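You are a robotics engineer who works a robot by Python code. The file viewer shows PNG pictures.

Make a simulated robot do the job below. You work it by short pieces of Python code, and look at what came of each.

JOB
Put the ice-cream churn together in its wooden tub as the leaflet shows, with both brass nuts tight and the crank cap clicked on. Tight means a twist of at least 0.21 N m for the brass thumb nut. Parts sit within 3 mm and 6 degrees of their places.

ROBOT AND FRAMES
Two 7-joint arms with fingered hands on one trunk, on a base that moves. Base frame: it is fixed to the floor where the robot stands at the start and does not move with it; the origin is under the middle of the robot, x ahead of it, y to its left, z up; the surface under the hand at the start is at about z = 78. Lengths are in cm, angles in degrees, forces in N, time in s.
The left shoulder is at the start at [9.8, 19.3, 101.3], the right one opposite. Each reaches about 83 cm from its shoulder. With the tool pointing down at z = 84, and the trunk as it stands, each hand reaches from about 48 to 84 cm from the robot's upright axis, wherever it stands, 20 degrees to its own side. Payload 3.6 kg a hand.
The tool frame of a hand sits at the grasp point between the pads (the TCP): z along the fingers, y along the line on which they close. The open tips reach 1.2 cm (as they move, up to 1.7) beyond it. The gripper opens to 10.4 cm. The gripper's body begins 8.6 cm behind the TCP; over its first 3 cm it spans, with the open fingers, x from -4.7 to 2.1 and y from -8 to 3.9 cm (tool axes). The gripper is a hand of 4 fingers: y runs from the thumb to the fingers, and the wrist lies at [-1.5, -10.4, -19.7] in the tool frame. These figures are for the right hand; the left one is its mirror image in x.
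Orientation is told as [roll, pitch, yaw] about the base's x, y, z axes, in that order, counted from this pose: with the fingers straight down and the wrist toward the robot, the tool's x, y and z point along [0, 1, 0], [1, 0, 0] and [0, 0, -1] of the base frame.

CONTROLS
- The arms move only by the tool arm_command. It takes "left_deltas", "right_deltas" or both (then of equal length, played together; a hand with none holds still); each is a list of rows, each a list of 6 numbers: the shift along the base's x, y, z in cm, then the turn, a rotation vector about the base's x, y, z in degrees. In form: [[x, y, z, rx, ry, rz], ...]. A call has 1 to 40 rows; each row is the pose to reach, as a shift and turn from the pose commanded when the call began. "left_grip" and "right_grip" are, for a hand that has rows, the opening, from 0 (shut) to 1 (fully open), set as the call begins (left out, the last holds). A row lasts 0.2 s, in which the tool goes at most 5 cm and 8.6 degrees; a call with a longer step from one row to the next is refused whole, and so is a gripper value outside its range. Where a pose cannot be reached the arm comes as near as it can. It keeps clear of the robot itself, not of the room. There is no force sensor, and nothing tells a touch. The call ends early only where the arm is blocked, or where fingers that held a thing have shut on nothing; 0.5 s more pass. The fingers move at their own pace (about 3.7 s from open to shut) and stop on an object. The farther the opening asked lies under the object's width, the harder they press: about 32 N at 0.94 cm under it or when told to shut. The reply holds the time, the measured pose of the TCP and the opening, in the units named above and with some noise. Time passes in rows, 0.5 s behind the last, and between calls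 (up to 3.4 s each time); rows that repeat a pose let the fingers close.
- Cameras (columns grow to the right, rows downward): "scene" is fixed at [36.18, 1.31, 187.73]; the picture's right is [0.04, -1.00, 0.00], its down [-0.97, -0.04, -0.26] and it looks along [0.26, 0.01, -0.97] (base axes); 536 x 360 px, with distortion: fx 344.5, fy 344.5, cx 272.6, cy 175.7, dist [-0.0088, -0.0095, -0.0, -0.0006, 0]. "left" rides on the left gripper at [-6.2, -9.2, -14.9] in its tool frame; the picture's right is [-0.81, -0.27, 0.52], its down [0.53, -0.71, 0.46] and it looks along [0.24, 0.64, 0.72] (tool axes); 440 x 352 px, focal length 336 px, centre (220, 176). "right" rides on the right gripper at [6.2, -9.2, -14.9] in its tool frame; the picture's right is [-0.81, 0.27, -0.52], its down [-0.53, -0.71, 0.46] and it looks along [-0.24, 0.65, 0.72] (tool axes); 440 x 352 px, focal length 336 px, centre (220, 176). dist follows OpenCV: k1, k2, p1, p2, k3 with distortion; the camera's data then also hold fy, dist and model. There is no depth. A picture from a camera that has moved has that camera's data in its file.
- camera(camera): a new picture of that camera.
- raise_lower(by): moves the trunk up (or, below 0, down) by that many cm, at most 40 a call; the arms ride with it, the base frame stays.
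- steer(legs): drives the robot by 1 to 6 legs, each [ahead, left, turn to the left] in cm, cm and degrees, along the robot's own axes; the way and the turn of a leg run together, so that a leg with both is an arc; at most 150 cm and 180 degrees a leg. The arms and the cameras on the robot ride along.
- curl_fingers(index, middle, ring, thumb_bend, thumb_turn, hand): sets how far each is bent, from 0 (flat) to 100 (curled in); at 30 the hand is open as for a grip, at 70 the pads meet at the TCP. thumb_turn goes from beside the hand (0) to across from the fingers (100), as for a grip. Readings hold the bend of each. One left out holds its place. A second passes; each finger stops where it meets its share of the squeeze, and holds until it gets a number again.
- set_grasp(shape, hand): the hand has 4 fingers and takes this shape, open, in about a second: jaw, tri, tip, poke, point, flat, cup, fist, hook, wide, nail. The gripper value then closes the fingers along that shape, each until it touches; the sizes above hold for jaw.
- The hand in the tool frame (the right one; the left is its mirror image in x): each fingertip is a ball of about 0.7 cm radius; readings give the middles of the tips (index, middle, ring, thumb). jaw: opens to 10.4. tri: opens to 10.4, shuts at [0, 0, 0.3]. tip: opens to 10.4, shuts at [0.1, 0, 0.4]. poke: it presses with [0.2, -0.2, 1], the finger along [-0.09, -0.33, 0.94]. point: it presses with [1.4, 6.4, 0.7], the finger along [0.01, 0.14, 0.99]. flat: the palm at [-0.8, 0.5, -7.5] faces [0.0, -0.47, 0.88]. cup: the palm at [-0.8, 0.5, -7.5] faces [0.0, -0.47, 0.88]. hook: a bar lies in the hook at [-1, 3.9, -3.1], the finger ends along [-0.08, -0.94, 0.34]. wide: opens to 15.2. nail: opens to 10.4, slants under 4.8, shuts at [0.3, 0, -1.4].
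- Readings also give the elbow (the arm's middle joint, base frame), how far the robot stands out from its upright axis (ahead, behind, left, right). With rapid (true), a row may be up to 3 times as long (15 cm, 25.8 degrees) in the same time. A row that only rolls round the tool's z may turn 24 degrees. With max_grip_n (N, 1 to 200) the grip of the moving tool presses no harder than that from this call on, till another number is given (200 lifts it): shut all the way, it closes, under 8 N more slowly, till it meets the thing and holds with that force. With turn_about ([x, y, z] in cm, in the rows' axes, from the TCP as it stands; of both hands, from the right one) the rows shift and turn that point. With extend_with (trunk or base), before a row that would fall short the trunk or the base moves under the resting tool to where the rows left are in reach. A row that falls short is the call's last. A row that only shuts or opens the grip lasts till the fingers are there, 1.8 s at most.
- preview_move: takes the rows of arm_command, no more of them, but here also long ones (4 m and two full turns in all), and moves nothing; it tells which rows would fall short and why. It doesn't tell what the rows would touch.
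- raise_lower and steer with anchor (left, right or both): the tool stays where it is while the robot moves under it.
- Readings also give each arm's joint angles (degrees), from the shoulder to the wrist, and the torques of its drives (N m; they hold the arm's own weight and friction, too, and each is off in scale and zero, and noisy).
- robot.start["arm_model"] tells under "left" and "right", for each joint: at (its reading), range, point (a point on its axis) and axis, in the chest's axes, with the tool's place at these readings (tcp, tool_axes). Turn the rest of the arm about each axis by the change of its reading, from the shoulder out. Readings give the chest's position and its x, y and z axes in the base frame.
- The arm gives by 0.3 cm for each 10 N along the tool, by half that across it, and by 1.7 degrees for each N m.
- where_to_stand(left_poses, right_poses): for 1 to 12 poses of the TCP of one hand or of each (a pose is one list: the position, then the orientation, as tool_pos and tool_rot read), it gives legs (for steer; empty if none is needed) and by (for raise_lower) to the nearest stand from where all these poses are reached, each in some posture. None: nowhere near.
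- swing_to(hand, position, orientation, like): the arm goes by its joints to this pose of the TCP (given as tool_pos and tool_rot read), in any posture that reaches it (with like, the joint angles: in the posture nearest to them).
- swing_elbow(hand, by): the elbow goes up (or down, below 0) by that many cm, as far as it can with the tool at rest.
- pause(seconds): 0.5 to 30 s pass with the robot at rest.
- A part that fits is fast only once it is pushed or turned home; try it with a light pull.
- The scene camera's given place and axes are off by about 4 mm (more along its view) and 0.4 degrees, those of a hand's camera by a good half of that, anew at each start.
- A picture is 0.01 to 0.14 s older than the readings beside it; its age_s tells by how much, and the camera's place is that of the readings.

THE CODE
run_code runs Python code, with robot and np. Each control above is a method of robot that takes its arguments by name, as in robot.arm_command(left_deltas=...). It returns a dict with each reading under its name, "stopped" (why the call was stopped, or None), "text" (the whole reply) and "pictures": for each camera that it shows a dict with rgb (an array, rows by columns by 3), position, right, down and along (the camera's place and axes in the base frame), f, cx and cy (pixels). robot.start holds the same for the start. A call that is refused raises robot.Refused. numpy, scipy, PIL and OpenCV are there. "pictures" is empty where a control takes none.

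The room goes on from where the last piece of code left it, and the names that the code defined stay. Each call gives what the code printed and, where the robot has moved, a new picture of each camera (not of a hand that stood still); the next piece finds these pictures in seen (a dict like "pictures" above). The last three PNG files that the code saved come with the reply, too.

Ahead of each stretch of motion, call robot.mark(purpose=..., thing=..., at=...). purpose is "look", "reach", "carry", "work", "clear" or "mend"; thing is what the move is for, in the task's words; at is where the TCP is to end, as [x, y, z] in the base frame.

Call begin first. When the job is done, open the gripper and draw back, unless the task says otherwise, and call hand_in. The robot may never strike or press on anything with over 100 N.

Request:
begin()

```text
The code runs in /workdir/runs/start0.
clock: 0.0
left_tool_pos: [48.55, 25.3, 108.27]
left_tool_rot: [0.0, 0.0, 0.0]
left_opening: 10.36
left_shape: jaw
left_bend: [30.0, 30.0, 30.0, 30.0, 97.0]
left_fingertips: [[-0.65, 5.82, 0.29], [1.13, 5.95, 0.44], [2.83, 5.94, 0.02], [0.04, -5.87, 0.31]]
left_joint angles: [135.9, 54.7, -44.6, 109.0, 80.9, -115.2, 45.8]
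left_joint torques: [8.38, -1.29, 3.37, -2.07, -0.56, 0.62, 0.13]
left_elbow: [29.19, 43.61, 106.21]
right_tool_pos: [53.88, -21.4, 107.36]
right_tool_rot: [0.0, 0.0, 0.0]
right_opening: 10.37
right_shape: jaw
right_bend: [30.0, 30.0, 30.0, 30.0, 97.0]
right_fingertips: [[0.64, 5.76, 0.31], [-1.12, 5.84, 0.39], [-2.76, 5.92, 0.05], [-0.07, -5.83, 0.28]]
right_joint angles: [133.1, 44.3, -45.5, 101.3, -109.0, 114.1, -135.8]
right_joint torques: [20.35, -1.41, 3.26, -0.11, -0.41, -0.51, 0.09]
right_elbow: [33.2, -39.61, 105.85]
trunk travel left (down, up): [-24.0, 29.6]
robot x, y, heading: [0.05, -0.09, -0.1]
stands out: [61.6, 29.3, 51.4, 47.4]
chest position: [8.2, 0.03, 102.43]
chest axes: [[0.7958, 0.0, -0.6055], [0.0, 1.0, 0.0], [0.6055, 0.0, 0.7958]]
at 0 s; pictures: scene, right, left
```

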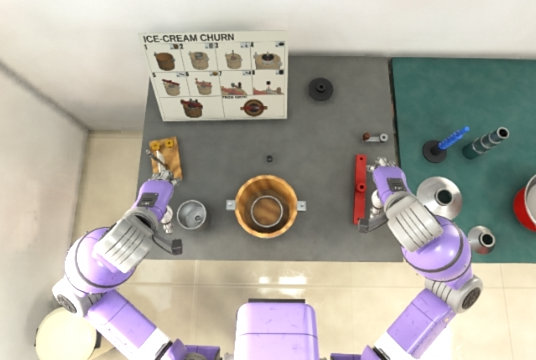

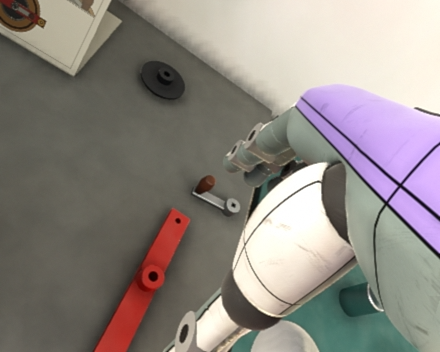

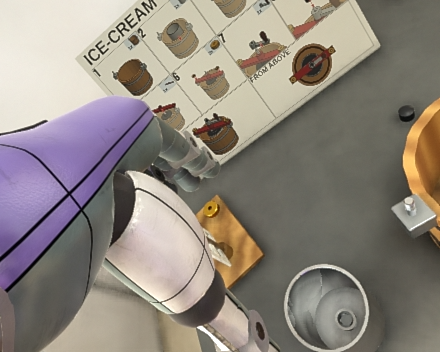

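```python
from PIL import Image
import cv2
st=robot.start
print(st.keys())
for k,p in st['pictures'].items():
    print(k,{a:b for a,b in p.items() if a!='rgb'})
print(st['arm_model'])
def crop(p,box,s,name):
    im=Image.fromarray(np.array(p['rgb']).astype(np.uint8)).crop(box)
    im=im.resize((int(im.width*s),int(im.height*s)),Image.LANCZOS); im.save(name)
P=st['pictures']
crop(P['scene'],(135,20,305,130),7,'a.png')
crop(P['scene'],(130,120,410,270),5,'b.png')
crop(P['left'],(70,0,390,180),4,'c.png')
```

```text
dict_keys(['stopped', 'text', 'clock', 'left_tool_pos', 'left_tool_rot', 'left_opening', 'left_shape', 'left_bend', 'left_fingertips', 'left_joint angles', 'left_joint torques', 'left_elbow', 'right_tool_pos', 'right_tool_rot', 'right_opening', 'right_shape', 'right_bend', 'right_fingertips', 'right_joint angles', 'right_joint torques', 'right_elbow', 'trunk travel left (down, up)', 'robot x, y, heading', 'stands out', 'chest position', 'chest axes', 'pictures', 'arm_model'])
scene {'position': array([ 36.18,   1.31, 187.73]), 'right': array([ 0.0405, -0.9992,  0.    ]), 'down': array([-0.9651, -0.0391, -0.2589]), 'along': array([ 0.2587,  0.0105, -0.9659]), 'f': 344.5, 'cx': 272.6, 'cy': 175.7, 'fy': 344.5, 'dist': array([-0.0088, -0.0095, -0.    , -0.0006,  0.    ]), 'model': 'radial', 'age_s': 0.136}
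right {'position': array([ 44.75, -15.34, 122.17]), 'right': array([ 0.274 , -0.8099,  0.5186]), 'down': array([-0.7131, -0.5329, -0.4556]), 'along': array([ 0.6453, -0.245 , -0.7236]), 'f': 336.0, 'cx': 220.0, 'cy': 176.0, 'age_s': 0.127}
left {'position': array([ 39.2 ,  19.09, 123.26]), 'right': array([-0.2748, -0.8106, -0.517 ]), 'down': array([-0.7148,  0.5318, -0.454 ]), 'along': array([ 0.6431,  0.2448, -0.7256]), 'f': 336.0, 'cx': 220.0, 'cy': 176.0, 'age_s': 0.138}
{'left': {'at': [135.94, 54.73, -44.58, 108.98, 80.87, -115.17, 45.81], 'range': [[-66.0, 170.0], [-23.0, 147.0], [-147.0, 147.0], [2.0, 144.0], [-164.0, 164.0], [-115.0, 115.0], [-172.0, 172.0]], 'point': [[2.0, 12.46, 0.0], [2.0, 19.26, 0.0], [5.76, 26.9, 3.88], [14.2, 43.55, 15.59], [13.01, 39.44, 24.26], [8.35, 26.73, 38.42], [13.65, 26.74, 36.92]], 'axis': [[0.0, -1.0, 0.0], [-0.7186, 0.0, 0.6954], [-0.4016, -0.8164, -0.415], [0.9088, -0.4113, -0.0703], [0.2377, 0.6488, -0.7229], [-0.1943, -0.6974, -0.6898], [-0.9624, -0.0004, 0.2715]], 'slides': [False, False, False, False, False, False, False], 'tcp': [28.61, 25.24, 29.04], 'tool_axes': [[-0.0005, 1.0, -0.0003], [0.796, 0.0006, 0.6053], [0.6053, 0.0, -0.796]]}, 'right': {'at': [133.11, 44.27, -45.48, 101.26, -108.99, 114.07, -135.77], 'range': [[-66.0, 170.0], [-23.0, 147.0], [-147.0, 147.0], [2.0, 144.0], [-164.0, 164.0], [-115.0, 115.0], [-172.0, 172.0]], 'point': [[2.0, -12.46, 0.0], [2.0, -19.26, 0.0], [6.89, -25.79, 4.58], [17.97, -39.55, 17.75], [17.42, -35.38, 26.46], [13.19, -22.91, 40.95], [18.49, -22.91, 39.46]], 'axis': [[0.0, -1.0, 0.0], [0.6834, 0.0, -0.7301], [0.5228, -0.698, 0.4893], [-0.8446, -0.5021, 0.1861], [-0.2157, 0.6371, 0.74], [-0.1887, 0.7164, -0.6717], [0.9627, 0.0, -0.2705]], 'slides': [False, False, False, False, False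, False, False], 'tcp': [33.45, -21.41, 31.59], 'tool_axes': [[0.0, 1.0, -0.0003], [0.7954, 0.0002, 0.6061], [0.6061, -0.0002, -0.7954]]}}
at 0 s; pictures: a.png, b.png, c.png
```

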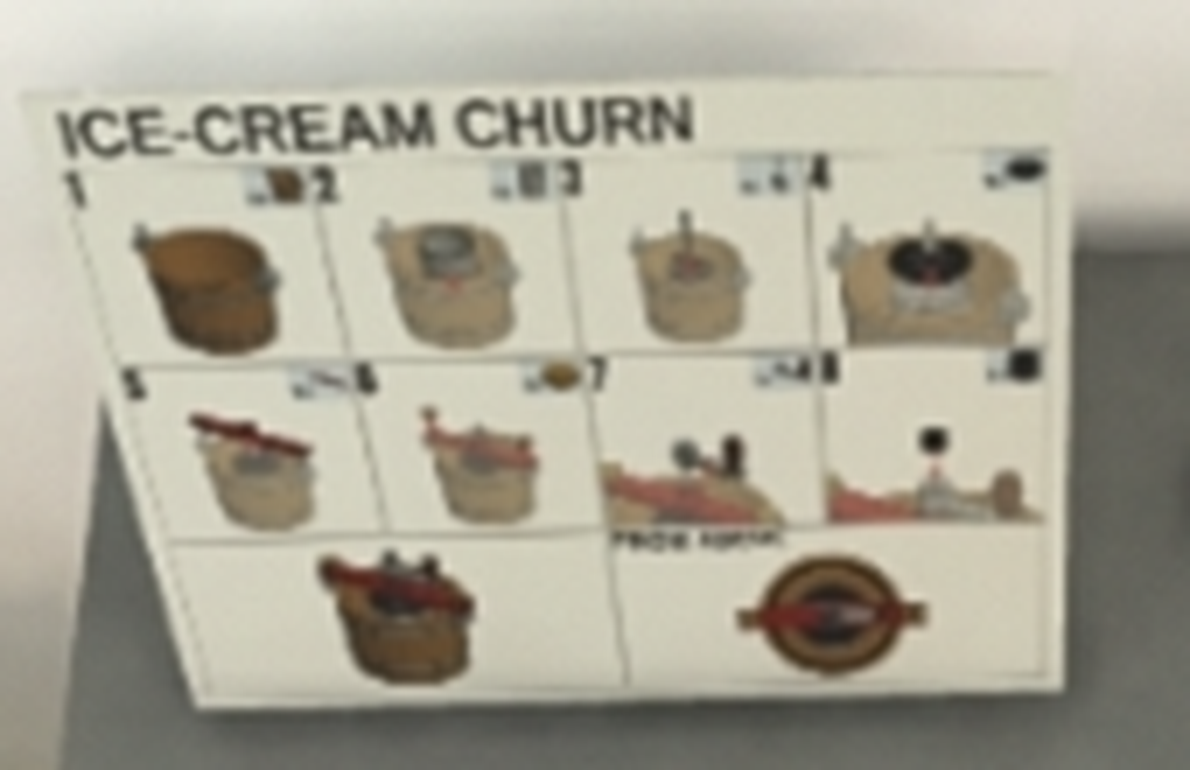

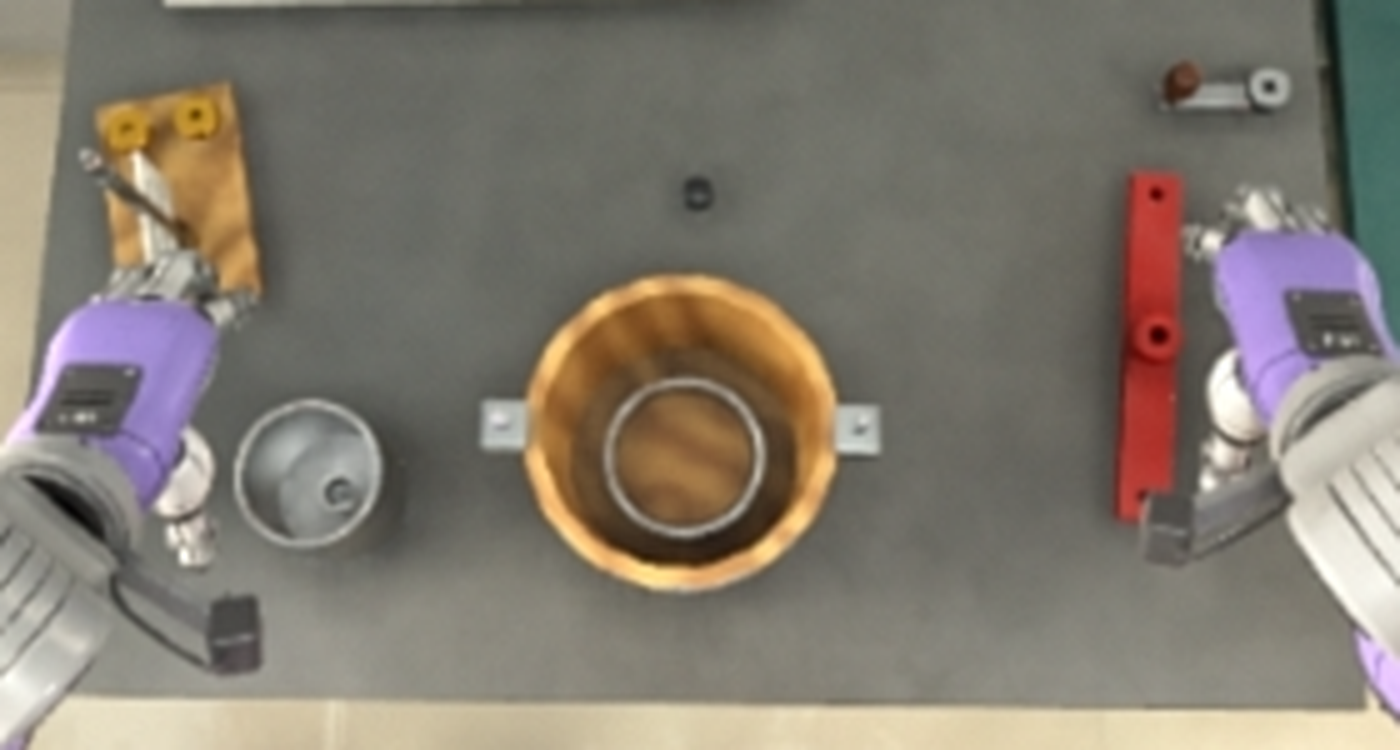

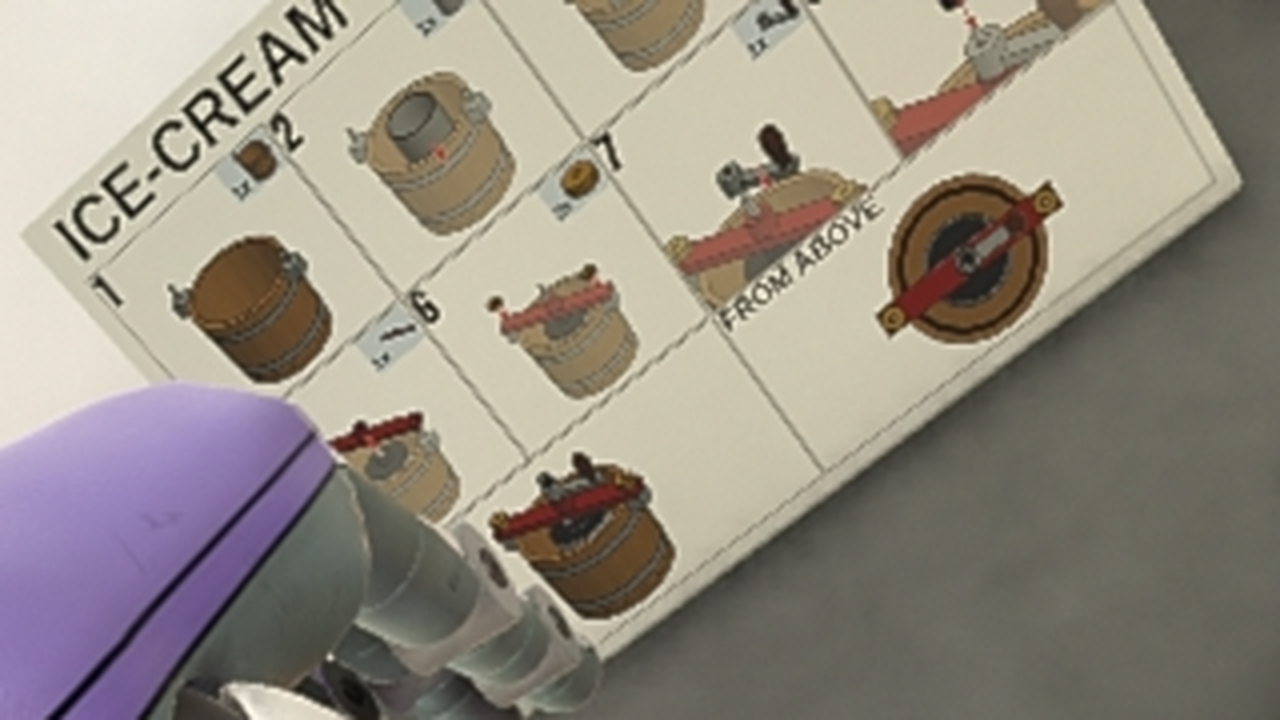

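```python
def avg(cam,n=8):
    ims=[];ps=[]
    for i in range(n):
        r=robot.camera(camera=cam); p=r['pictures'][cam]; ims.append(np.array(p['rgb']).astype(float)); ps.append(p)
    q=dict(p); q['rgb']=np.mean(ims,0)
    for k in ['position','right','down','along']:
        q[k]=np.mean([np.array(x[k]) for x in ps],0)
    return q,r
S0,r=avg('scene'); print(r['clock'])
L0,r=avg('left'); R0,r=avg('right'); print(r['clock'])
def crop(p,box,s,name,gamma=1.0,grid=None):
    a=np.array(p['rgb']).astype(float)
    a=255*(a/255)**gamma
    im=Image.fromarray(a.clip(0,255).astype(np.uint8)).crop(box)
    im=im.resize((int(im.width*s),int(im.height*s)),Image.BICUBIC)
    if grid:
        from PIL import ImageDraw
        d=ImageDraw.Draw(im)
        for u in range((box[0]//grid+1)*grid,box[2],grid):
            x=(u-box[0]+.5)*s; d.line([(x,0),(x,8)],fill=(0,255,0)); d.text((x+2,8),str(u),fill=(0,255,0))
        for v in range((box[1]//grid+1)*grid,box[3],grid):
            y=(v-box[1]+.5)*s; d.line([(0,y),(8,y)],fill=(0,255,0)); d.text((10,y-5),str(v),fill=(0,255,0))
    if name: im.save(name)
    return im
crop(S0,(135,125,225,240),9,'a.png',grid=10)
crop(L0,(180,80,440,352),4,'b.png',grid=20)
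crop(R0,(80,40,280,352),4,'c.png',grid=20)
```

```text
Traceback (most recent call last):
  File "code2", line 10, in <module>
    S0,r=avg('scene'); print(r['clock'])
                             ~^^^^^^^^^
KeyError: 'clock'
at 0 s; pictures: none, as the robot has not moved
```

```python
print(r['text'])
L0,r=avg('left'); R0,r=avg('right')
def crop(p,box,s,name,gamma=1.0,grid=None):
    a=np.array(p['rgb']).astype(float)
    a=255*(a/255)**gamma
    im=Image.fromarray(a.clip(0,255).astype(np.uint8)).crop(box)
    im=im.resize((int(im.width*s),int(im.height*s)),Image.BICUBIC)
    if grid:
        from PIL import ImageDraw
        d=ImageDraw.Draw(im)
        for u in range((box[0]//grid+1)*grid,box[2],grid):
            x=(u-box[0]+.5)*s; d.line([(x,0),(x,8)],fill=(0,255,0)); d.text((x+2,8),str(u),fill=(0,255,0))
        for v in range((box[1]//grid+1)*grid,box[3],grid):
            y=(v-box[1]+.5)*s; d.line([(0,y),(8,y)],fill=(0,255,0)); d.text((10,y-5),str(v),fill=(0,255,0))
    if name: im.save(name)
    return im
crop(S0,(135,125,225,240),9,'a.png',grid=10)
crop(L0,(180,80,440,352),4,'b.png',grid=20)
crop(R0,(80,40,280,352),4,'c.png',grid=20)
```

```text
taken
at 0 s; pictures: a.png, b.png, c.png
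```

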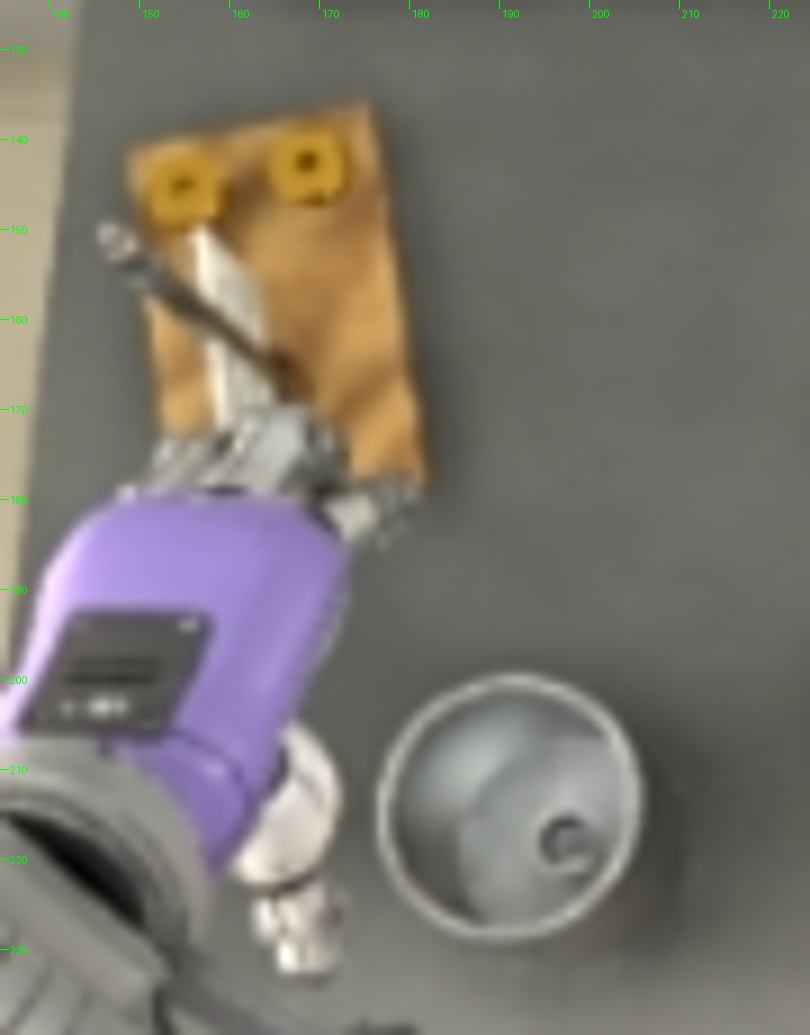

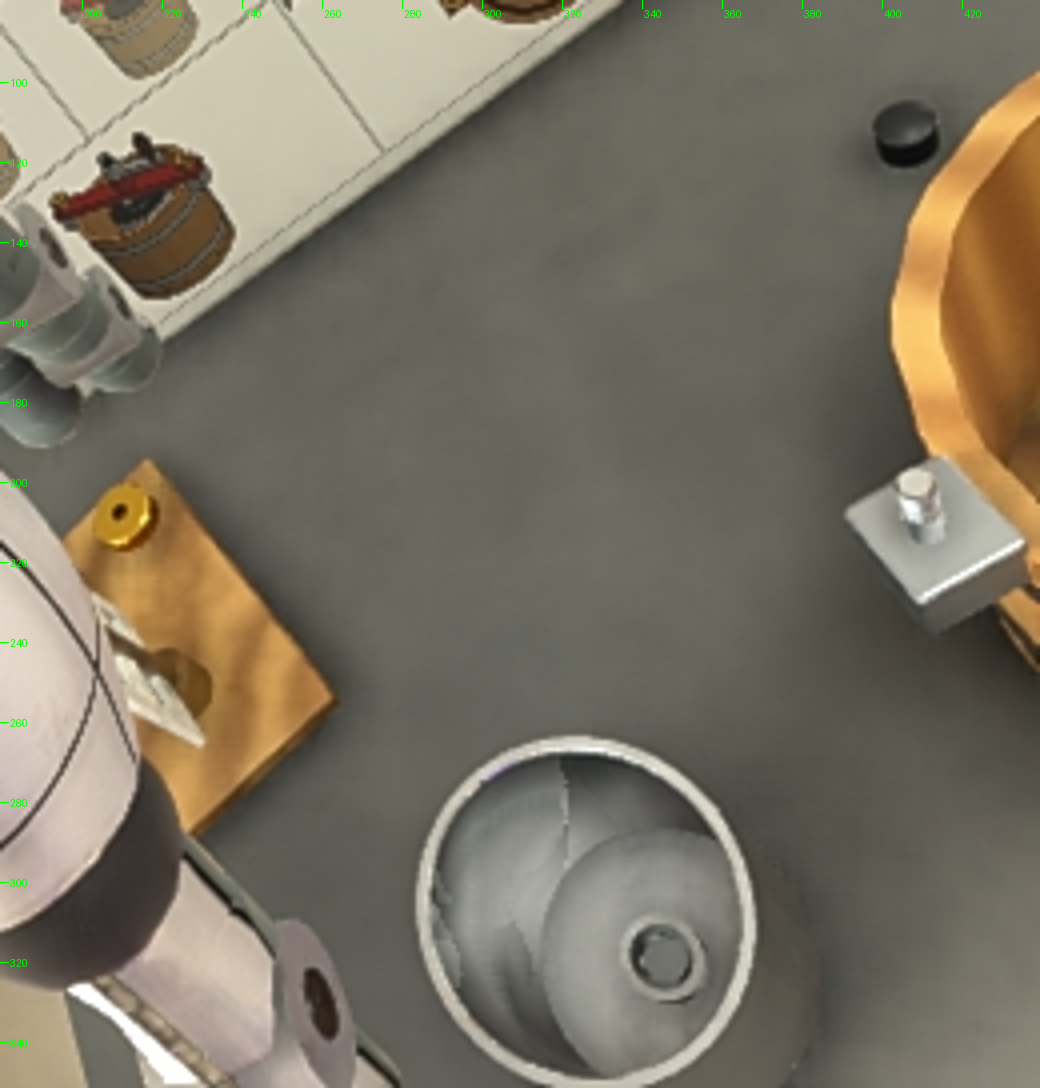

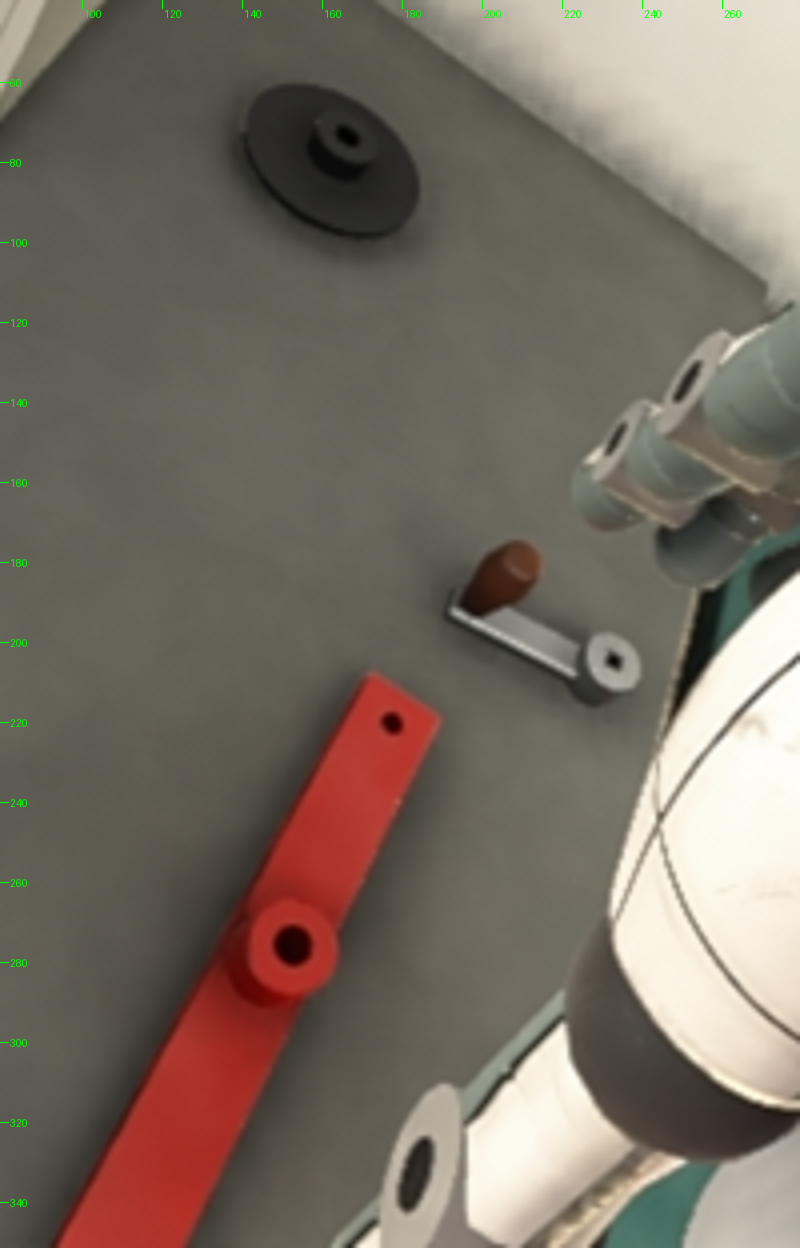

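```python
def ray(p,u,v):
    fy=p.get('fy',p['f'])
    if 'dist' in p:
        K=np.array([[p['f'],0,p['cx']],[0,fy,p['cy']],[0,0,1.]])
        x,y=cv2.undistortPoints(np.array([[[u,v]]],float),K,np.array(p['dist'],float))[0,0]
    else: x,y=(u-p['cx'])/p['f'],(v-p['cy'])/fy
    d=np.array(p['along'])+x*np.array(p['right'])+y*np.array(p['down'])
    return np.array(p['position'],float),d/np.linalg.norm(d)
def proj(p,X):
    X=np.atleast_2d(np.array(X,float))-np.array(p['position'])
    c=np.stack([X@np.array(p['right']),X@np.array(p['down']),X@np.array(p['along'])],1)
    x=c[:,0]/c[:,2];y=c[:,1]/c[:,2]
    if 'dist' in p:
        k1,k2,p1,p2,k3=p['dist'];r2=x*x+y*y;f=1+k1*r2+k2*r2**2+k3*r2**3
        x,y=x*f+2*p1*x*y+p2*(r2+2*x*x),y*f+p1*(r2+2*y*y)+2*p2*x*y
    return np.stack([p['cx']+p['f']*x,p['cy']+p.get('fy',p['f'])*y],1)
def onz(p,u,v,z):
    o,d=ray(p,u,v); return o+d*(z-o[2])/d[2]
def tri(*obs):
    A=np.zeros((3,3));b=np.zeros(3);rs=[]
    for p,u,v in obs:
        o,d=ray(p,u,v);M=np.eye(3)-np.outer(d,d);A+=M;b+=M@o;rs.append((o,M))
    X=np.linalg.solve(A,b)
    return X.round(2),[round(float(np.linalg.norm(M@(X-o))),2) for o,M in rs]
np.set_printoptions(precision=2,suppress=True,linewidth=150)
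crop(S0,(220,145,315,245),10,'a.png',grid=10)
crop(S0,(335,120,405,235),9,'b.png',grid=10)
crop(S0,(300,70,340,110),16,'c.png',grid=10,gamma=0.6)
```

```text
at 0 s; pictures: a.png, b.png, c.png
```

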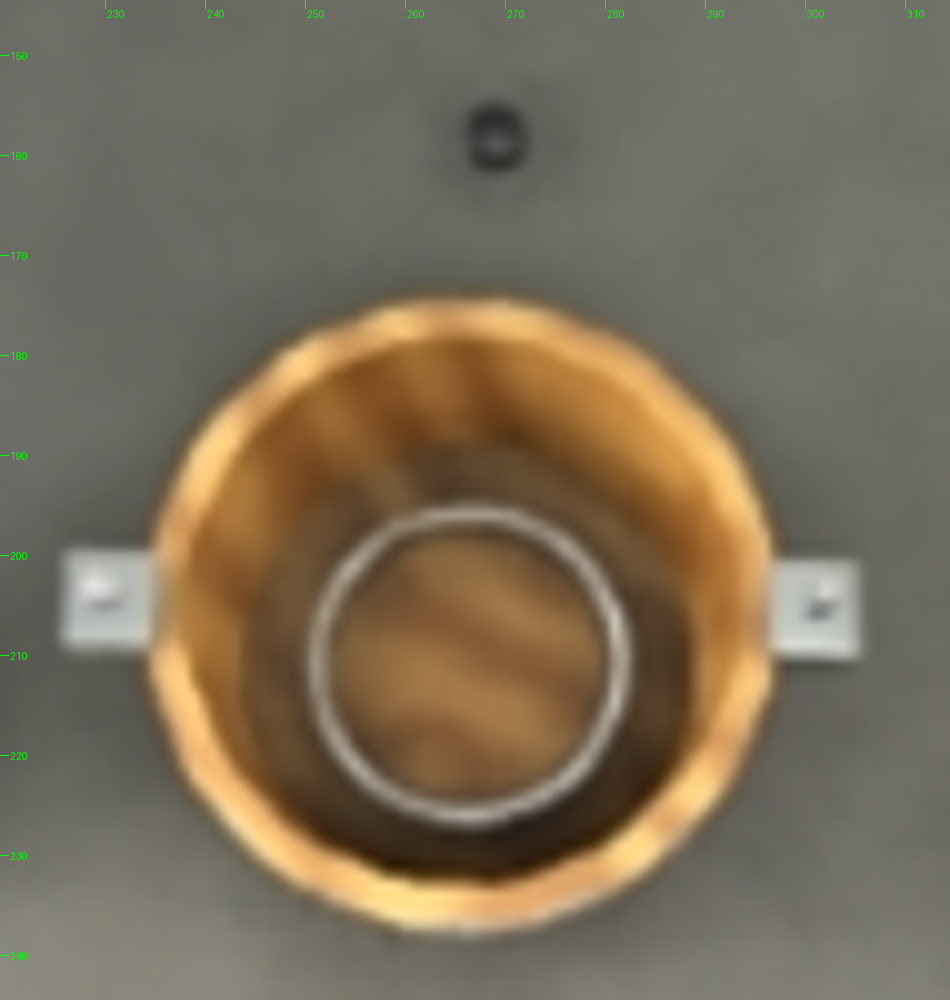

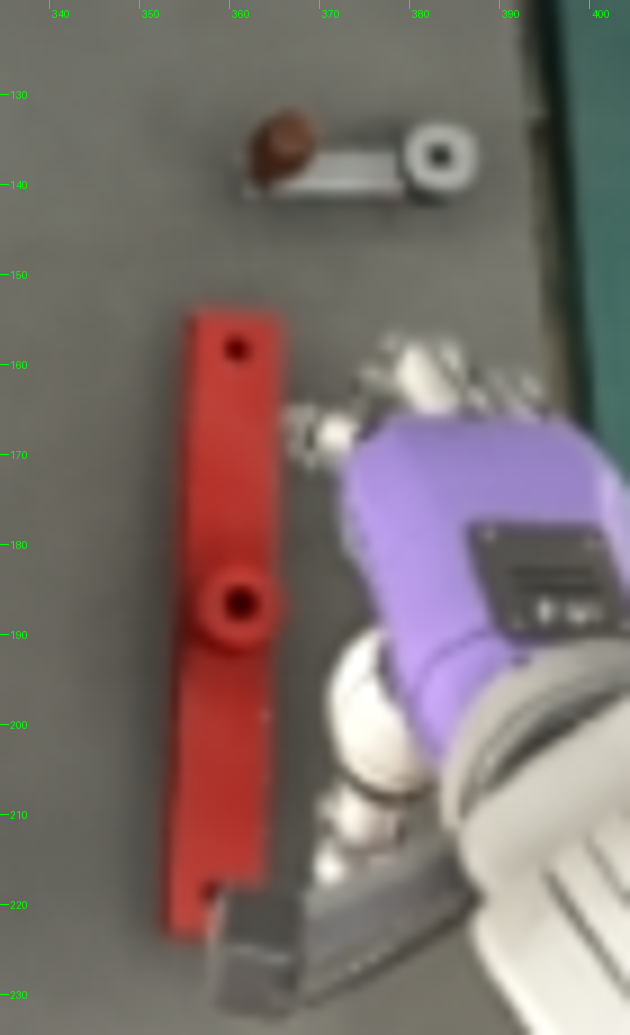

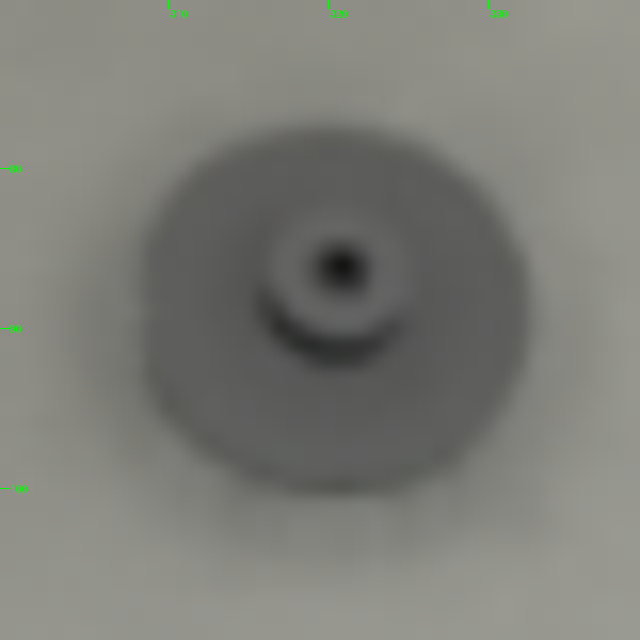

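```python
def px(box,s,x,y): return (box[0]+x/s-.5,box[1]+y/s-.5)
sA=lambda x,y:(S0,*px((135,125),9,x,y)); sT=lambda x,y:(S0,*px((220,145),10,x,y)); sR=lambda x,y:(S0,*px((335,120),9,x,y)); sL=lambda x,y:(S0,*px((300,70),16,x,y))
lA=lambda x,y:(L0,*px((180,80),4,x,y)); rA=lambda x,y:(R0,*px((80,40),4,x,y))
print('nut R',tri(sA(307,161),lA(120,512)))
print('board c1',tri(sA(370,100),lA(148,460)))
print('board c2',tri(sA(427,484),lA(338,700)))
print('can rim c',tri(sA(510,807),lA(586,915)))
print('can socket',tri(sA(565,843),lA(661,957)))
print('stud top L',tri(sT(93,585),lA(916,486)))
print('lug corner far-left',tri(sT(62,549),lA(846,513)))
print('lug corner near-left',tri(sT(62,648),lA(922,602)))
print('cap top',tri(sT(497,133),lA(905,125)))
print('lid hole',tri(sL(342,267),rA(348,136)))
print('crank hole',tri(sR(440,156),rA(614,660)))
print('crank knob',tri(sR(293,132),rA(521,560)))
print('bridge far hole',tri(sR(236,348),rA(392,722)))
print('bridge mid hole',tri(sR(240,603),rA(293,945)))
print('bridge corner',tri(sR(283,314),rA(441,716)),tri(sR(192,312),rA(372,672)))
print('table corner',tri((S0,389,57),rA(768,287)))
for n,o,z in [('can l',sA(377,815),88),('can r',sA(643,800),88),('can t',sA(512,673),88),('can b',sA(505,941),88),('ring l',sT(309,663),80),('ring r',sT(629,665),80),('ring t',sT(470,503),80),('ring b',sT(468,826),80),('stud R',sT(827,590),93),('tub l',sT(150,612),91),('tub r',sT(778,615),91),('tub t',sT(465,296),91),('tub b',sT(465,935),91),('lid l',sL(142,310),79),('lid r',sL(530,310),79),('bridge near hole',sR(212,891),79)]:
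    print(n,onz(*o,z))
```

```text
nut R (array([77.  , 39.53, 74.64]), [0.23, 0.23])
board c1 (array([80.42, 38.04, 72.6 ]), [0.24, 0.24])
board c2 (array([65.7 , 34.86, 69.1 ]), [0.06, 0.06])
can rim c (array([52.17, 28.68, 73.76]), [0.43, 0.43])
can socket (array([51.79, 28.24, 66.06]), [0.52, 0.52])
stud top L (array([53.11, 14.15, 90.9 ]), [0.56, 0.56])
lug corner far-left (array([54.64, 15.46, 87.95]), [0.64, 0.64])
lug corner near-left (array([51.66, 15.29, 88.29]), [0.58, 0.58])
cap top (array([72.08,  3.6 , 75.69]), [0.5, 0.5])
lid hole (array([ 98.56, -12.74,  78.6 ]), [0.49, 0.49])
crank hole (array([ 81.42, -35.15,  76.46]), [0.01, 0.01])
crank knob (array([ 80.94, -28.51,  79.43]), [0.19, 0.19])
bridge far hole (array([ 74.18, -27.58,  73.93]), [0.17, 0.17])
bridge mid hole (array([ 64.62, -28.1 ,  71.71]), [0.12, 0.12])
bridge corner (array([ 75.62, -29.43,  74.02]), [0.16, 0.16]) (array([ 75.27, -25.71,  74.76]), [0.18, 0.18])
table corner (array([113.49, -38.19,  75.9 ]), [0.64, 0.64])
can l [49.91 29.88 88.  ]
can r [50.75 21.33 88.  ]
can t [54.74 25.99 88.  ]
can b [46.05 25.33 88.  ]
ring l [53.31  9.01 80.  ]
ring r [53.65 -1.07 80.  ]
ring t [58.65  4.17 80.  ]
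ring b [48.4   3.77 80.  ]
stud R [53.87 -6.23 93.  ]
tub l [52.83 12.82 91.  ]
tub r [53.47 -5.01 91.  ]
tub t [62.49  4.3  91.  ]
tub b [44.14  3.46 91.  ]
lid l [97.31 -8.77 79.  ]
lid r [ 97.67 -17.28  79.  ]
bridge near hole [ 52.38 -25.11  79.  ]
at 0 s; pictures: none, as the robot has not moved
```

```python
from scipy.ndimage import map_coordinates, gaussian_filter
from scipy.optimize import least_squares
from scipy.spatial.transform import Rotation as Rot
for n,a,b,z in [('nut',sA(307,161),lA(120,512),80.5),('board c1',sA(370,100),lA(148,460),79.5),('board c2',sA(427,484),lA(338,700),79.5),('socket',sA(565,843),lA(661,957),79.5),('rim',sA(510,807),lA(586,915),88),('stud',sT(93,585),lA(916,486),92),('cap',sT(497,133),lA(905,125),79.5),('lid',sL(342,267),rA(348,136),81),('crank',sR(440,156),rA(614,660),80),('bh',sR(236,348),rA(392,722),79),('bm',sR(240,603),rA(293,945),81),('tc',(S0,389,57),rA(768,287),78)]:
    A,B=onz(*a,z),onz(*b,z); print(n,A,B,B-A)
crop(L0,(275,255,395,352),9,'a.png',grid=10)
crop(L0,(380,90,440,270),7,'b.png',grid=10)
crop(R0,(0,0,140,100),7,'c.png',grid=10)
```

```text
nut [74.91 37.33 80.5 ] [72.45 37.28 80.5 ] [-2.47 -0.04  0.  ]
board c1 [77.78 35.6  79.5 ] [74.82 35.68 79.5 ] [-2.96  0.08  0.  ]
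board c2 [63.11 31.86 79.5 ] [60.61 31.88 79.5 ] [-2.5   0.02  0.  ]
socket [50.37 25.63 79.5 ] [48.56 25.78 79.5 ] [-1.82  0.15  0.  ]
rim [50.35 25.61 88.  ] [48.29 25.64 88.  ] [-2.06  0.04  0.  ]
stud [53.36 14.36 92.  ] [52.18 14.01 92.  ] [-1.18 -0.34  0.  ]
cap [71.23  3.85 79.5 ] [69.06  4.56 79.5 ] [-2.17  0.7   0.  ]
lid [ 97.4  -12.89  81.  ] [ 95.3  -12.47  81.  ] [-2.1   0.42  0.  ]
crank [ 79.98 -34.    80.  ] [ 78.58 -33.61  80.  ] [-1.4   0.39  0.  ]
bh [ 72.5  -26.47  79.  ] [ 71.06 -26.14  79.  ] [-1.44  0.33  0.  ]
bm [ 62.35 -25.85  81.  ] [ 60.95 -25.65  81.  ] [-1.4  0.2  0. ]
tc [112.05 -38.1   78.  ] [110.23 -36.49  78.  ] [-1.82  1.6   0.  ]
at 0 s; pictures: a.png, b.png, c.png
```

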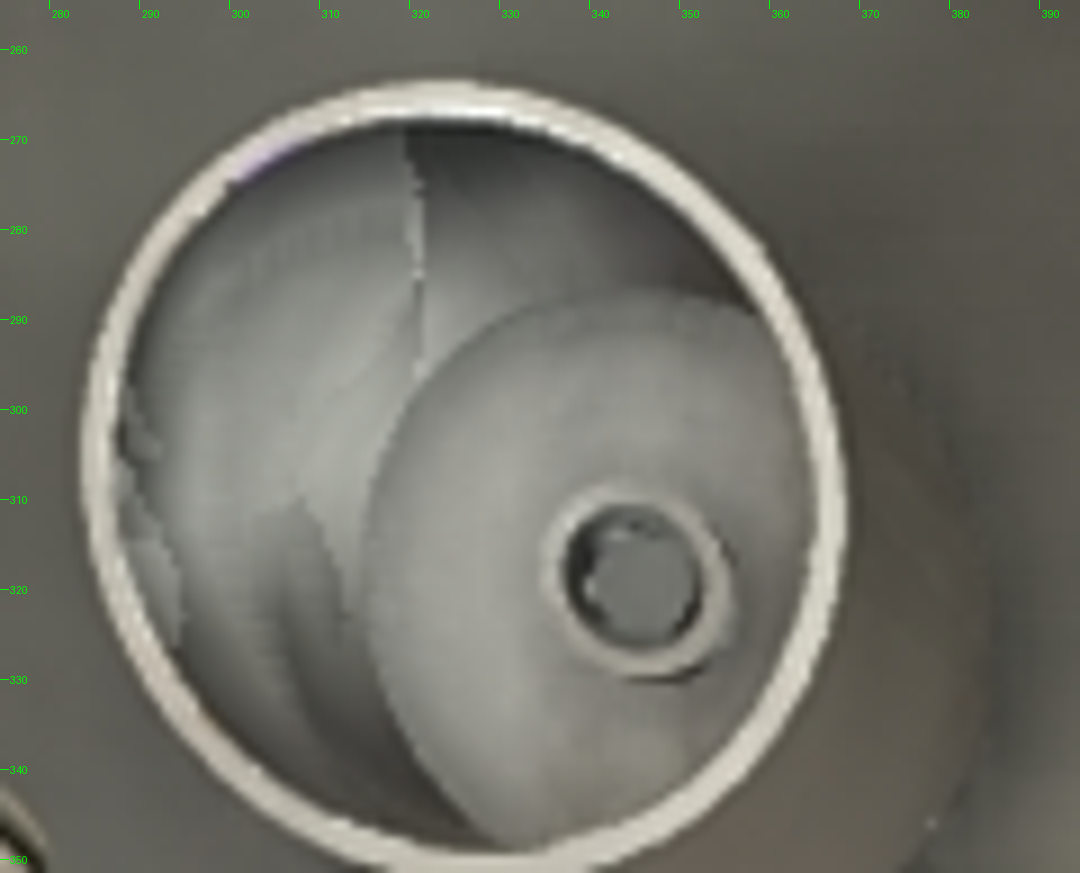

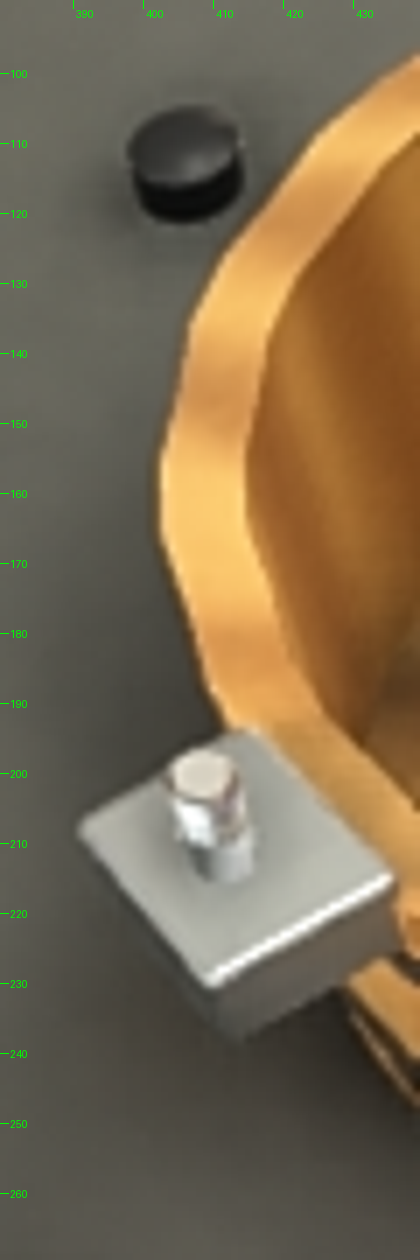

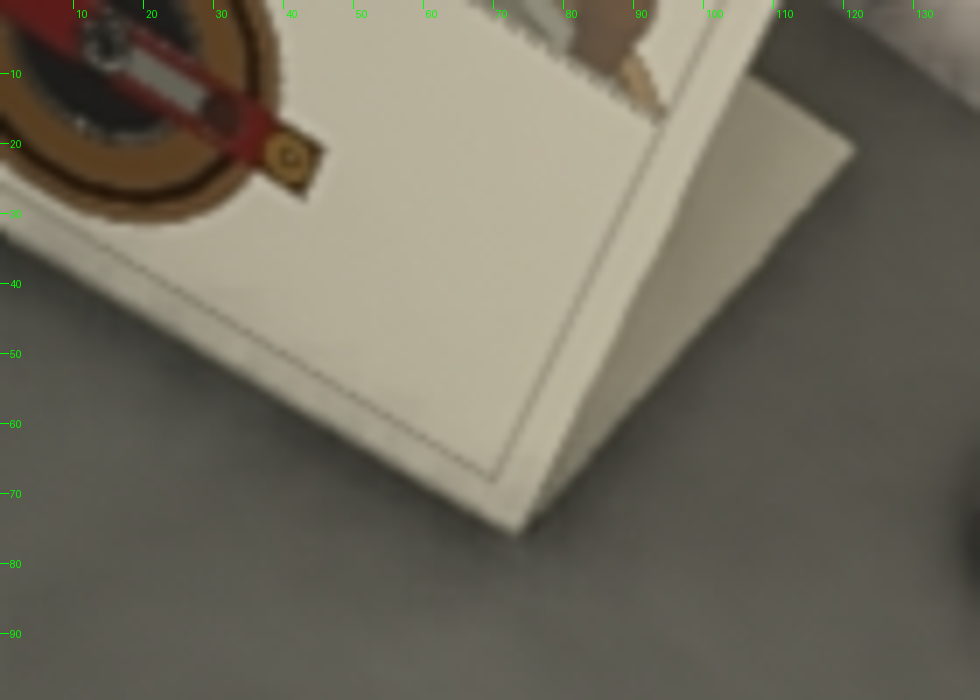

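```python
S0['cam']='scene';L0['cam']='left';R0['cam']='right'
CORR={'scene':np.zeros(6),'left':np.zeros(6),'right':np.zeros(6)}
def fix(p,c=None):
    c=CORR[p['cam']] if c is None else c
    M=np.stack([p['right'],p['down'],p['along']],1).astype(float)
    U,_,Vt=np.linalg.svd(M);M=U@Vt
    M2=M@Rot.from_rotvec(np.radians(c[3:])).as_matrix()
    q=dict(p);q['position']=np.array(p['position'])+M@c[:3];q['right'],q['down'],q['along']=M2.T
    return q
OBS={}
def add(n,*obs): OBS.setdefault(n,[]).extend(obs)
add('nutR',sA(307,161),lA(120,512));add('bc1',sA(370,100),lA(148,460));add('bc2',sA(427,484),lA(338,700))
add('socket0',sA(565,843),lA(661,957));add('studL',sT(93,585),lA(916,486));add('lug1',sT(62,549),lA(846,513));add('lug2',sT(62,648),lA(922,602))
add('cap',sT(497,133),lA(905,122));add('lid',sL(342,267),rA(348,136));add('crank',sR(440,156),rA(614,660));add('knob',sR(293,132),rA(521,560))
add('bfar',sR(236,348),rA(392,722));add('bmid',sR(240,603),rA(293,945));add('bcr',sR(283,314),rA(441,716));add('bcl',sR(192,312),rA(372,672))
add('leafc',(R0,73.3,75.7),(L0,380,45),(S0,286.4,118.4));add('leafi',(R0,70.5,68.4),(L0,373.3,44.5))
add('leafn',(R0,40.9,22.1),(L0,331.3,50),(S0,265.4,107.4));add('leafh',(R0,14.9,5.9),(L0,311.5,64))
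ZP={'leafc':(78.2,1.0)}
PT={}
def BA(verbose=True):
    names=[n for n in OBS if len(OBS[n])>1]
    x0=np.concatenate([CORR['scene'],CORR['left'],CORR['right']]+[PT.get(n,tri(*OBS[n])[0]) for n in names])
    def res(x):
        C={'scene':x[:6],'left':x[6:12],'right':x[12:18]}
        r=[C['scene']/[.4,.4,.7,.35,.35,.35],C['left']/[.2,.2,.35,.2,.2,.2],C['right']/[.2,.2,.35,.2,.2,.2]]
        cache={}
        for i,n in enumerate(names):
            X=x[18+3*i:21+3*i]
            for p,u,v in OBS[n]:
                if id(p) not in cache: cache[id(p)]=fix(p,C[p['cam']])
                r.append((proj(cache[id(p)],X)[0]-[u,v])/(0.35 if p['cam']=='scene' else 0.8))
            if n in ZP: r.append([(X[2]-ZP[n][0])/ZP[n][1]])
        return np.concatenate(r)
    s=least_squares(res,x0,loss='soft_l1',f_scale=2)
    x=s.x;cov=np.linalg.inv(s.jac.T@s.jac);sd=np.sqrt(np.diag(cov))
    CORR.update({'scene':x[:6],'left':x[6:12],'right':x[12:18]})
    for i,n in enumerate(names):
        PT[n]=x[18+3*i:21+3*i]
        if verbose: print(n,PT[n],sd[18+3*i:21+3*i],[round(float(np.linalg.norm(proj(fix(p),PT[n])[0]-[u,v])),1) for p,u,v in OBS[n]])
    print(CORR,s.cost)
BA()
```

```text
nutR [73.35 37.66 79.78] [0.51 0.41 0.75] [0.1, 0.2]
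bc1 [76.59 36.3  77.77] [0.54 0.4  0.77] [0.1, 0.2]
bc2 [61.89 32.5  77.43] [0.46 0.39 0.97] [0.1, 0.2]
socket0 [48.85 25.82 78.87] [0.39 0.38 1.66] [0.1, 0.2]
studL [51.66 14.19 93.71] [0.29 0.2  0.56] [0.0, 0.0]
lug1 [52.95 15.39 91.27] [0.31 0.21 0.62] [0.5, 0.7]
lug2 [50.24 15.25 91.43] [0.29 0.2  0.64] [0.2, 0.2]
cap [69.88  4.09 78.9 ] [0.41 0.22 0.6 ] [0.0, 0.1]
lid [ 96.41 -12.54  79.85] [0.68 0.27 0.67] [0.0, 0.1]
crank [ 78.89 -33.79  79.42] [0.65 0.45 0.91] [0.1, 0.2]
knob [ 78.51 -27.56  82.07] [0.61 0.36 0.81] [0.1, 0.2]
bfar [ 71.42 -26.34  78.24] [0.63 0.39 1.1 ] [0.0, 0.0]
bmid [ 61.36 -25.93  79.88] [0.66 0.52 1.76] [0.1, 0.1]
bcr [ 72.87 -28.12  78.11] [0.64 0.41 1.08] [0.1, 0.1]
bcl [ 72.61 -24.68  78.64] [0.61 0.36 1.02] [0.1, 0.3]
leafc [84.62 -1.04 78.02] [0.48 0.23 0.51] [0.0, 0.4, 0.2]
leafi [85.09 -0.14 78.59] [0.51 0.23 0.53] [0.0, 0.0]
leafn [86.41  6.2  81.99] [0.49 0.23 0.49] [0.4, 0.6, 0.2]
leafh [86.14 10.09 82.04] [0.52 0.25 0.5 ] [0.1, 0.1]
{'scene': array([-0.02,  0.4 , -0.07, -0.53, -0.11, -0.41]), 'left': array([-0.1 , -0.12, -0.14,  0.15, -0.  , -0.04]), 'right': array([-0.05,  0.05,  0.29, -0.09,  0.  ,  0.01])} 6.018486240103166
at 0 s; pictures: none, as the robot has not moved
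```

```python
def gray(p): return np.array(p['rgb'],float).mean(2)
def circ(c,r,th): return np.stack([c[0]+r*np.cos(th),c[1]+r*np.sin(th),np.full_like(th,c[2])],1)
def edges(p,c,r,sign=0,w=3,th=None,img=None,thr=3):
    q=fix(p); th=np.radians(np.arange(0,360,6.)) if th is None else np.radians(np.array(th,float))
    g=gaussian_filter(gray(p) if img is None else img,0.6)
    a=proj(q,circ(c,r,th)); t=proj(q,circ(c,r,th+.01))-a; n=np.stack([t[:,1],-t[:,0]],1); n/=np.linalg.norm(n,axis=1)[:,None]
    o=proj(q,circ(c,r*1.01,th))-a; n*=np.sign((n*o).sum(1))[:,None]
    s=np.arange(-w,w+.01,.1);out=[]
    for A,N in zip(a,n):
        pts=A+s[:,None]*N
        if pts.min()<1 or pts[:,0].max()>g.shape[1]-2 or pts[:,1].max()>g.shape[0]-2: continue
        v=map_coordinates(g,[pts[:,1],pts[:,0]],order=3); d=np.gradient(v,.1); d=np.abs(d) if sign==0 else d*sign
        i=d.argmax()
        if 0<i<len(s)-1 and d[i]>thr: out.append(pts[i])
    return np.array(out)
def fitc(p,pts,z):
    q=fix(p);X=np.array([onz(q,u,v,z)[:2] for u,v in pts])
    m=X.mean(0)
    s=least_squares(lambda a:np.linalg.norm(X-a[:2],axis=1)-a[2],[m[0],m[1],np.linalg.norm(X-m,axis=1).mean()],loss='cauchy',f_scale=.05)
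    return s.x,round(float(np.median(np.abs(s.fun))),3),len(pts)
def findc(p,c,r,sign=0,w=3,it=3,**k):
    c=np.array(c,float)
    for i in range(it):
        e=edges(p,c,r,sign,w if i==0 else min(w,2),**k); a,rs,n=fitc(p,e,c[2]); c[:2]=a[:2]; r=a[2]
    return a,rs,n,e
c=onz(fix(L0),326,308,88)
a,rs,n,e=findc(L0,c,4.3,-1); print(a,rs,n)
for z in (86,87,88,89): print(z,fitc(L0,e,z))
a,rs,n,e2=findc(L0,onz(fix(L0),345,318.7,79),.95,1); print('socket in',a,rs,n)
pts=[px((275,255),9,*q) for q in [(750,312),(650,288),(550,300),(470,335),(400,420),(366,530),(375,660),(420,765),(500,845)]]
print('floor',fitc(L0,pts,78.1))
pts=[px((275,255),9,*q) for q in [(991,620),(975,510),(930,420),(980,730),(930,850)]]
print('outer bottom',[np.linalg.norm(onz(fix(L0),u,v,77.7)[:2]-a[:2]).round(2) for u,v in pts])
print('ring out',findc(S0,onz(fix(S0),266.4,211,80),5.05,-1)[:3]);print('ring in',findc(S0,onz(fix(S0),266.4,211,80),4.5,1)[:3])
print('tub out',findc(S0,onz(fix(S0),266,206,91),9,-1)[:3])
print('can scene',findc(S0,onz(fix(S0),191,214,88),4.3,-1)[:3],findc(S0,onz(fix(S0),191,214,88),3.9,1)[:3])
print('studR',onz(fix(S0),*sT(827,590)[1:],93.7))
AM=st['arm_model']
def fk(h,q):
    m=AM[h];R=np.eye(3);t=np.zeros(3);pts=[]
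    for i in range(7):
        pts.append(R@np.array(m['point'][i])+t)
        Ri=Rot.from_rotvec(np.array(m['axis'][i])*np.radians(q[i]-m['at'][i])).as_matrix();p=np.array(m['point'][i])
        t=t+R@(p-Ri@p);R=R@Ri
    return R@np.array(m['tcp'])+t,R@np.array(m['tool_axes']).T,pts
T0=np.array([[0,1,0],[1,0,0],[0,0,-1.]]).T
def Rm(rpy): return Rot.from_euler('xyz',rpy,degrees=True).as_matrix()@T0
last=st
def ik(h,pos,rpy,q0=None,rd=None):
    rd=rd or last;C=np.array(rd['chest axes']).T;cp=np.array(rd['chest position'])
    P=C.T@(np.array(pos)-cp);Rr=C.T@Rm(rpy);rg=np.array(AM[h]['range'])
    q0=np.clip(np.array(rd[h+'_joint angles'] if q0 is None else q0,float),rg[:,0]+.5,rg[:,1]-.5)
    def f(q):
        p,R,_=fk(h,q);return np.concatenate([p-P,np.degrees(Rot.from_matrix(R@Rr.T).as_rotvec())*.3,(q-q0)*.001])
    s=least_squares(f,q0,bounds=(rg[:,0],rg[:,1]),max_nfev=60)
    return s.x.round(0),round(float(np.linalg.norm(s.fun[:6])),2),(C@fk(h,s.x)[2][3]+cp).round(0)
for pos in ([48.8,25.8,85.5],[48.8,25.8,102],[52,4,102],[52,4,86.5]):
    for yaw in (0,-30,-60,-90): print(pos,yaw,ik('left',pos,[0,0,yaw]))
```

```text
[48.79 25.75  4.19] 0.009 52
86 (array([49.33, 26.13,  4.42]), 0.01, 52)
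87 (array([49.06, 25.94,  4.3 ]), 0.009, 52)
88 (array([48.79, 25.75,  4.19]), 0.009, 52)
89 (array([48.52, 25.57,  4.07]), 0.009, 52)
socket in [48.84 25.8   0.91] 0.01 60
floor (array([48.83, 25.8 ,  3.93]), 0.006, 9)
outer bottom [np.float64(4.12), np.float64(4.24), np.float64(4.31), np.float64(4.11), np.float64(4.23)]
ring out (array([52.09,  4.07,  5.08]), 0.016, 60)
ring in (array([52.09,  4.07,  4.48]), 0.003, 60)
tub out (array([51.96,  4.05,  8.97]), 0.03, 55)
can scene (array([48.83, 25.7 ,  4.32]), 0.028, 60) (array([48.81, 25.71,  3.78]), 0.027, 60)
studR [52.48 -6.06 93.7 ]
[48.8, 25.8, 85.5] 0 (array([107.,  75., -59., 132.,  64., -80.,  55.]), 0.0, array([20., 49., 99.]))
[48.8, 25.8, 85.5] -30 (array([106.,  80., -59., 124.,  84., -65.,  14.]), 0.0, array([ 18.,  50., 100.]))
[48.8, 25.8, 85.5] -60 (array([ 97.,  74., -47., 111., 103., -72., -26.]), 0.0, array([20., 49., 97.]))
[48.8, 25.8, 85.5] -90 (array([ 90.,  57., -30.,  97., 105., -99., -54.]), 0.0, array([26., 45., 92.]))
[48.8, 25.8, 102] 0 (array([ 126.,   62.,  -45.,  118.,   79., -107.,   48.]), 0.0, array([ 26.,  46., 103.]))
[48.8, 25.8, 102] -30 (array([120.,  64., -39., 110.,  93., -98.,  15.]), 0.0, array([ 25.,  46., 102.]))
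[48.8, 25.8, 102] -60 (array([ 115.,   56.,  -30.,   98.,  103., -105.,  -15.]), 0.0, array([ 28.,  44., 100.]))
[48.8, 25.8, 102] -90 (array([ 120.,   50.,  -35.,   84.,  113., -115.,  -42.]), 0.0, array([ 31.,  42., 101.]))
[52, 4, 102] 0 (array([ 135.,   24.,  -59.,  107.,   68., -114.,   71.]), 0.0, array([ 39.,  30., 106.]))
[52, 4, 102] -30 (array([ 130.,   30.,  -53.,  107.,   76., -100.,   41.]), 0.0, array([ 38.,  33., 104.]))
[52, 4, 102] -60 (array([125.,  29., -46.,  98.,  88., -96.,   7.]), 0.0, array([ 38.,  33., 102.]))
[52, 4, 102] -90 (array([ 123.,   22.,  -40.,   84.,   98., -104.,  -24.]), 0.0, array([ 40.,  29., 101.]))
[52, 4, 86.5] 0 (array([ 115.,   30.,  -66.,  120.,   51., -105.,   76.]), 0.0, array([38., 32., 96.]))
[52, 4, 86.5] -30 (array([111.,  37., -61., 119.,  61., -87.,  44.]), 0.0, array([36., 36., 95.]))
[52, 4, 86.5] -60 (array([107.,  37., -54., 111.,  78., -80.,   6.]), 0.0, array([35., 36., 94.]))
[52, 4, 86.5] -90 (array([105.,  30., -47.,  97.,  92., -90., -30.]), 0.0, array([36., 33., 92.]))
at 0 s; pictures: none, as the robot has not moved
```

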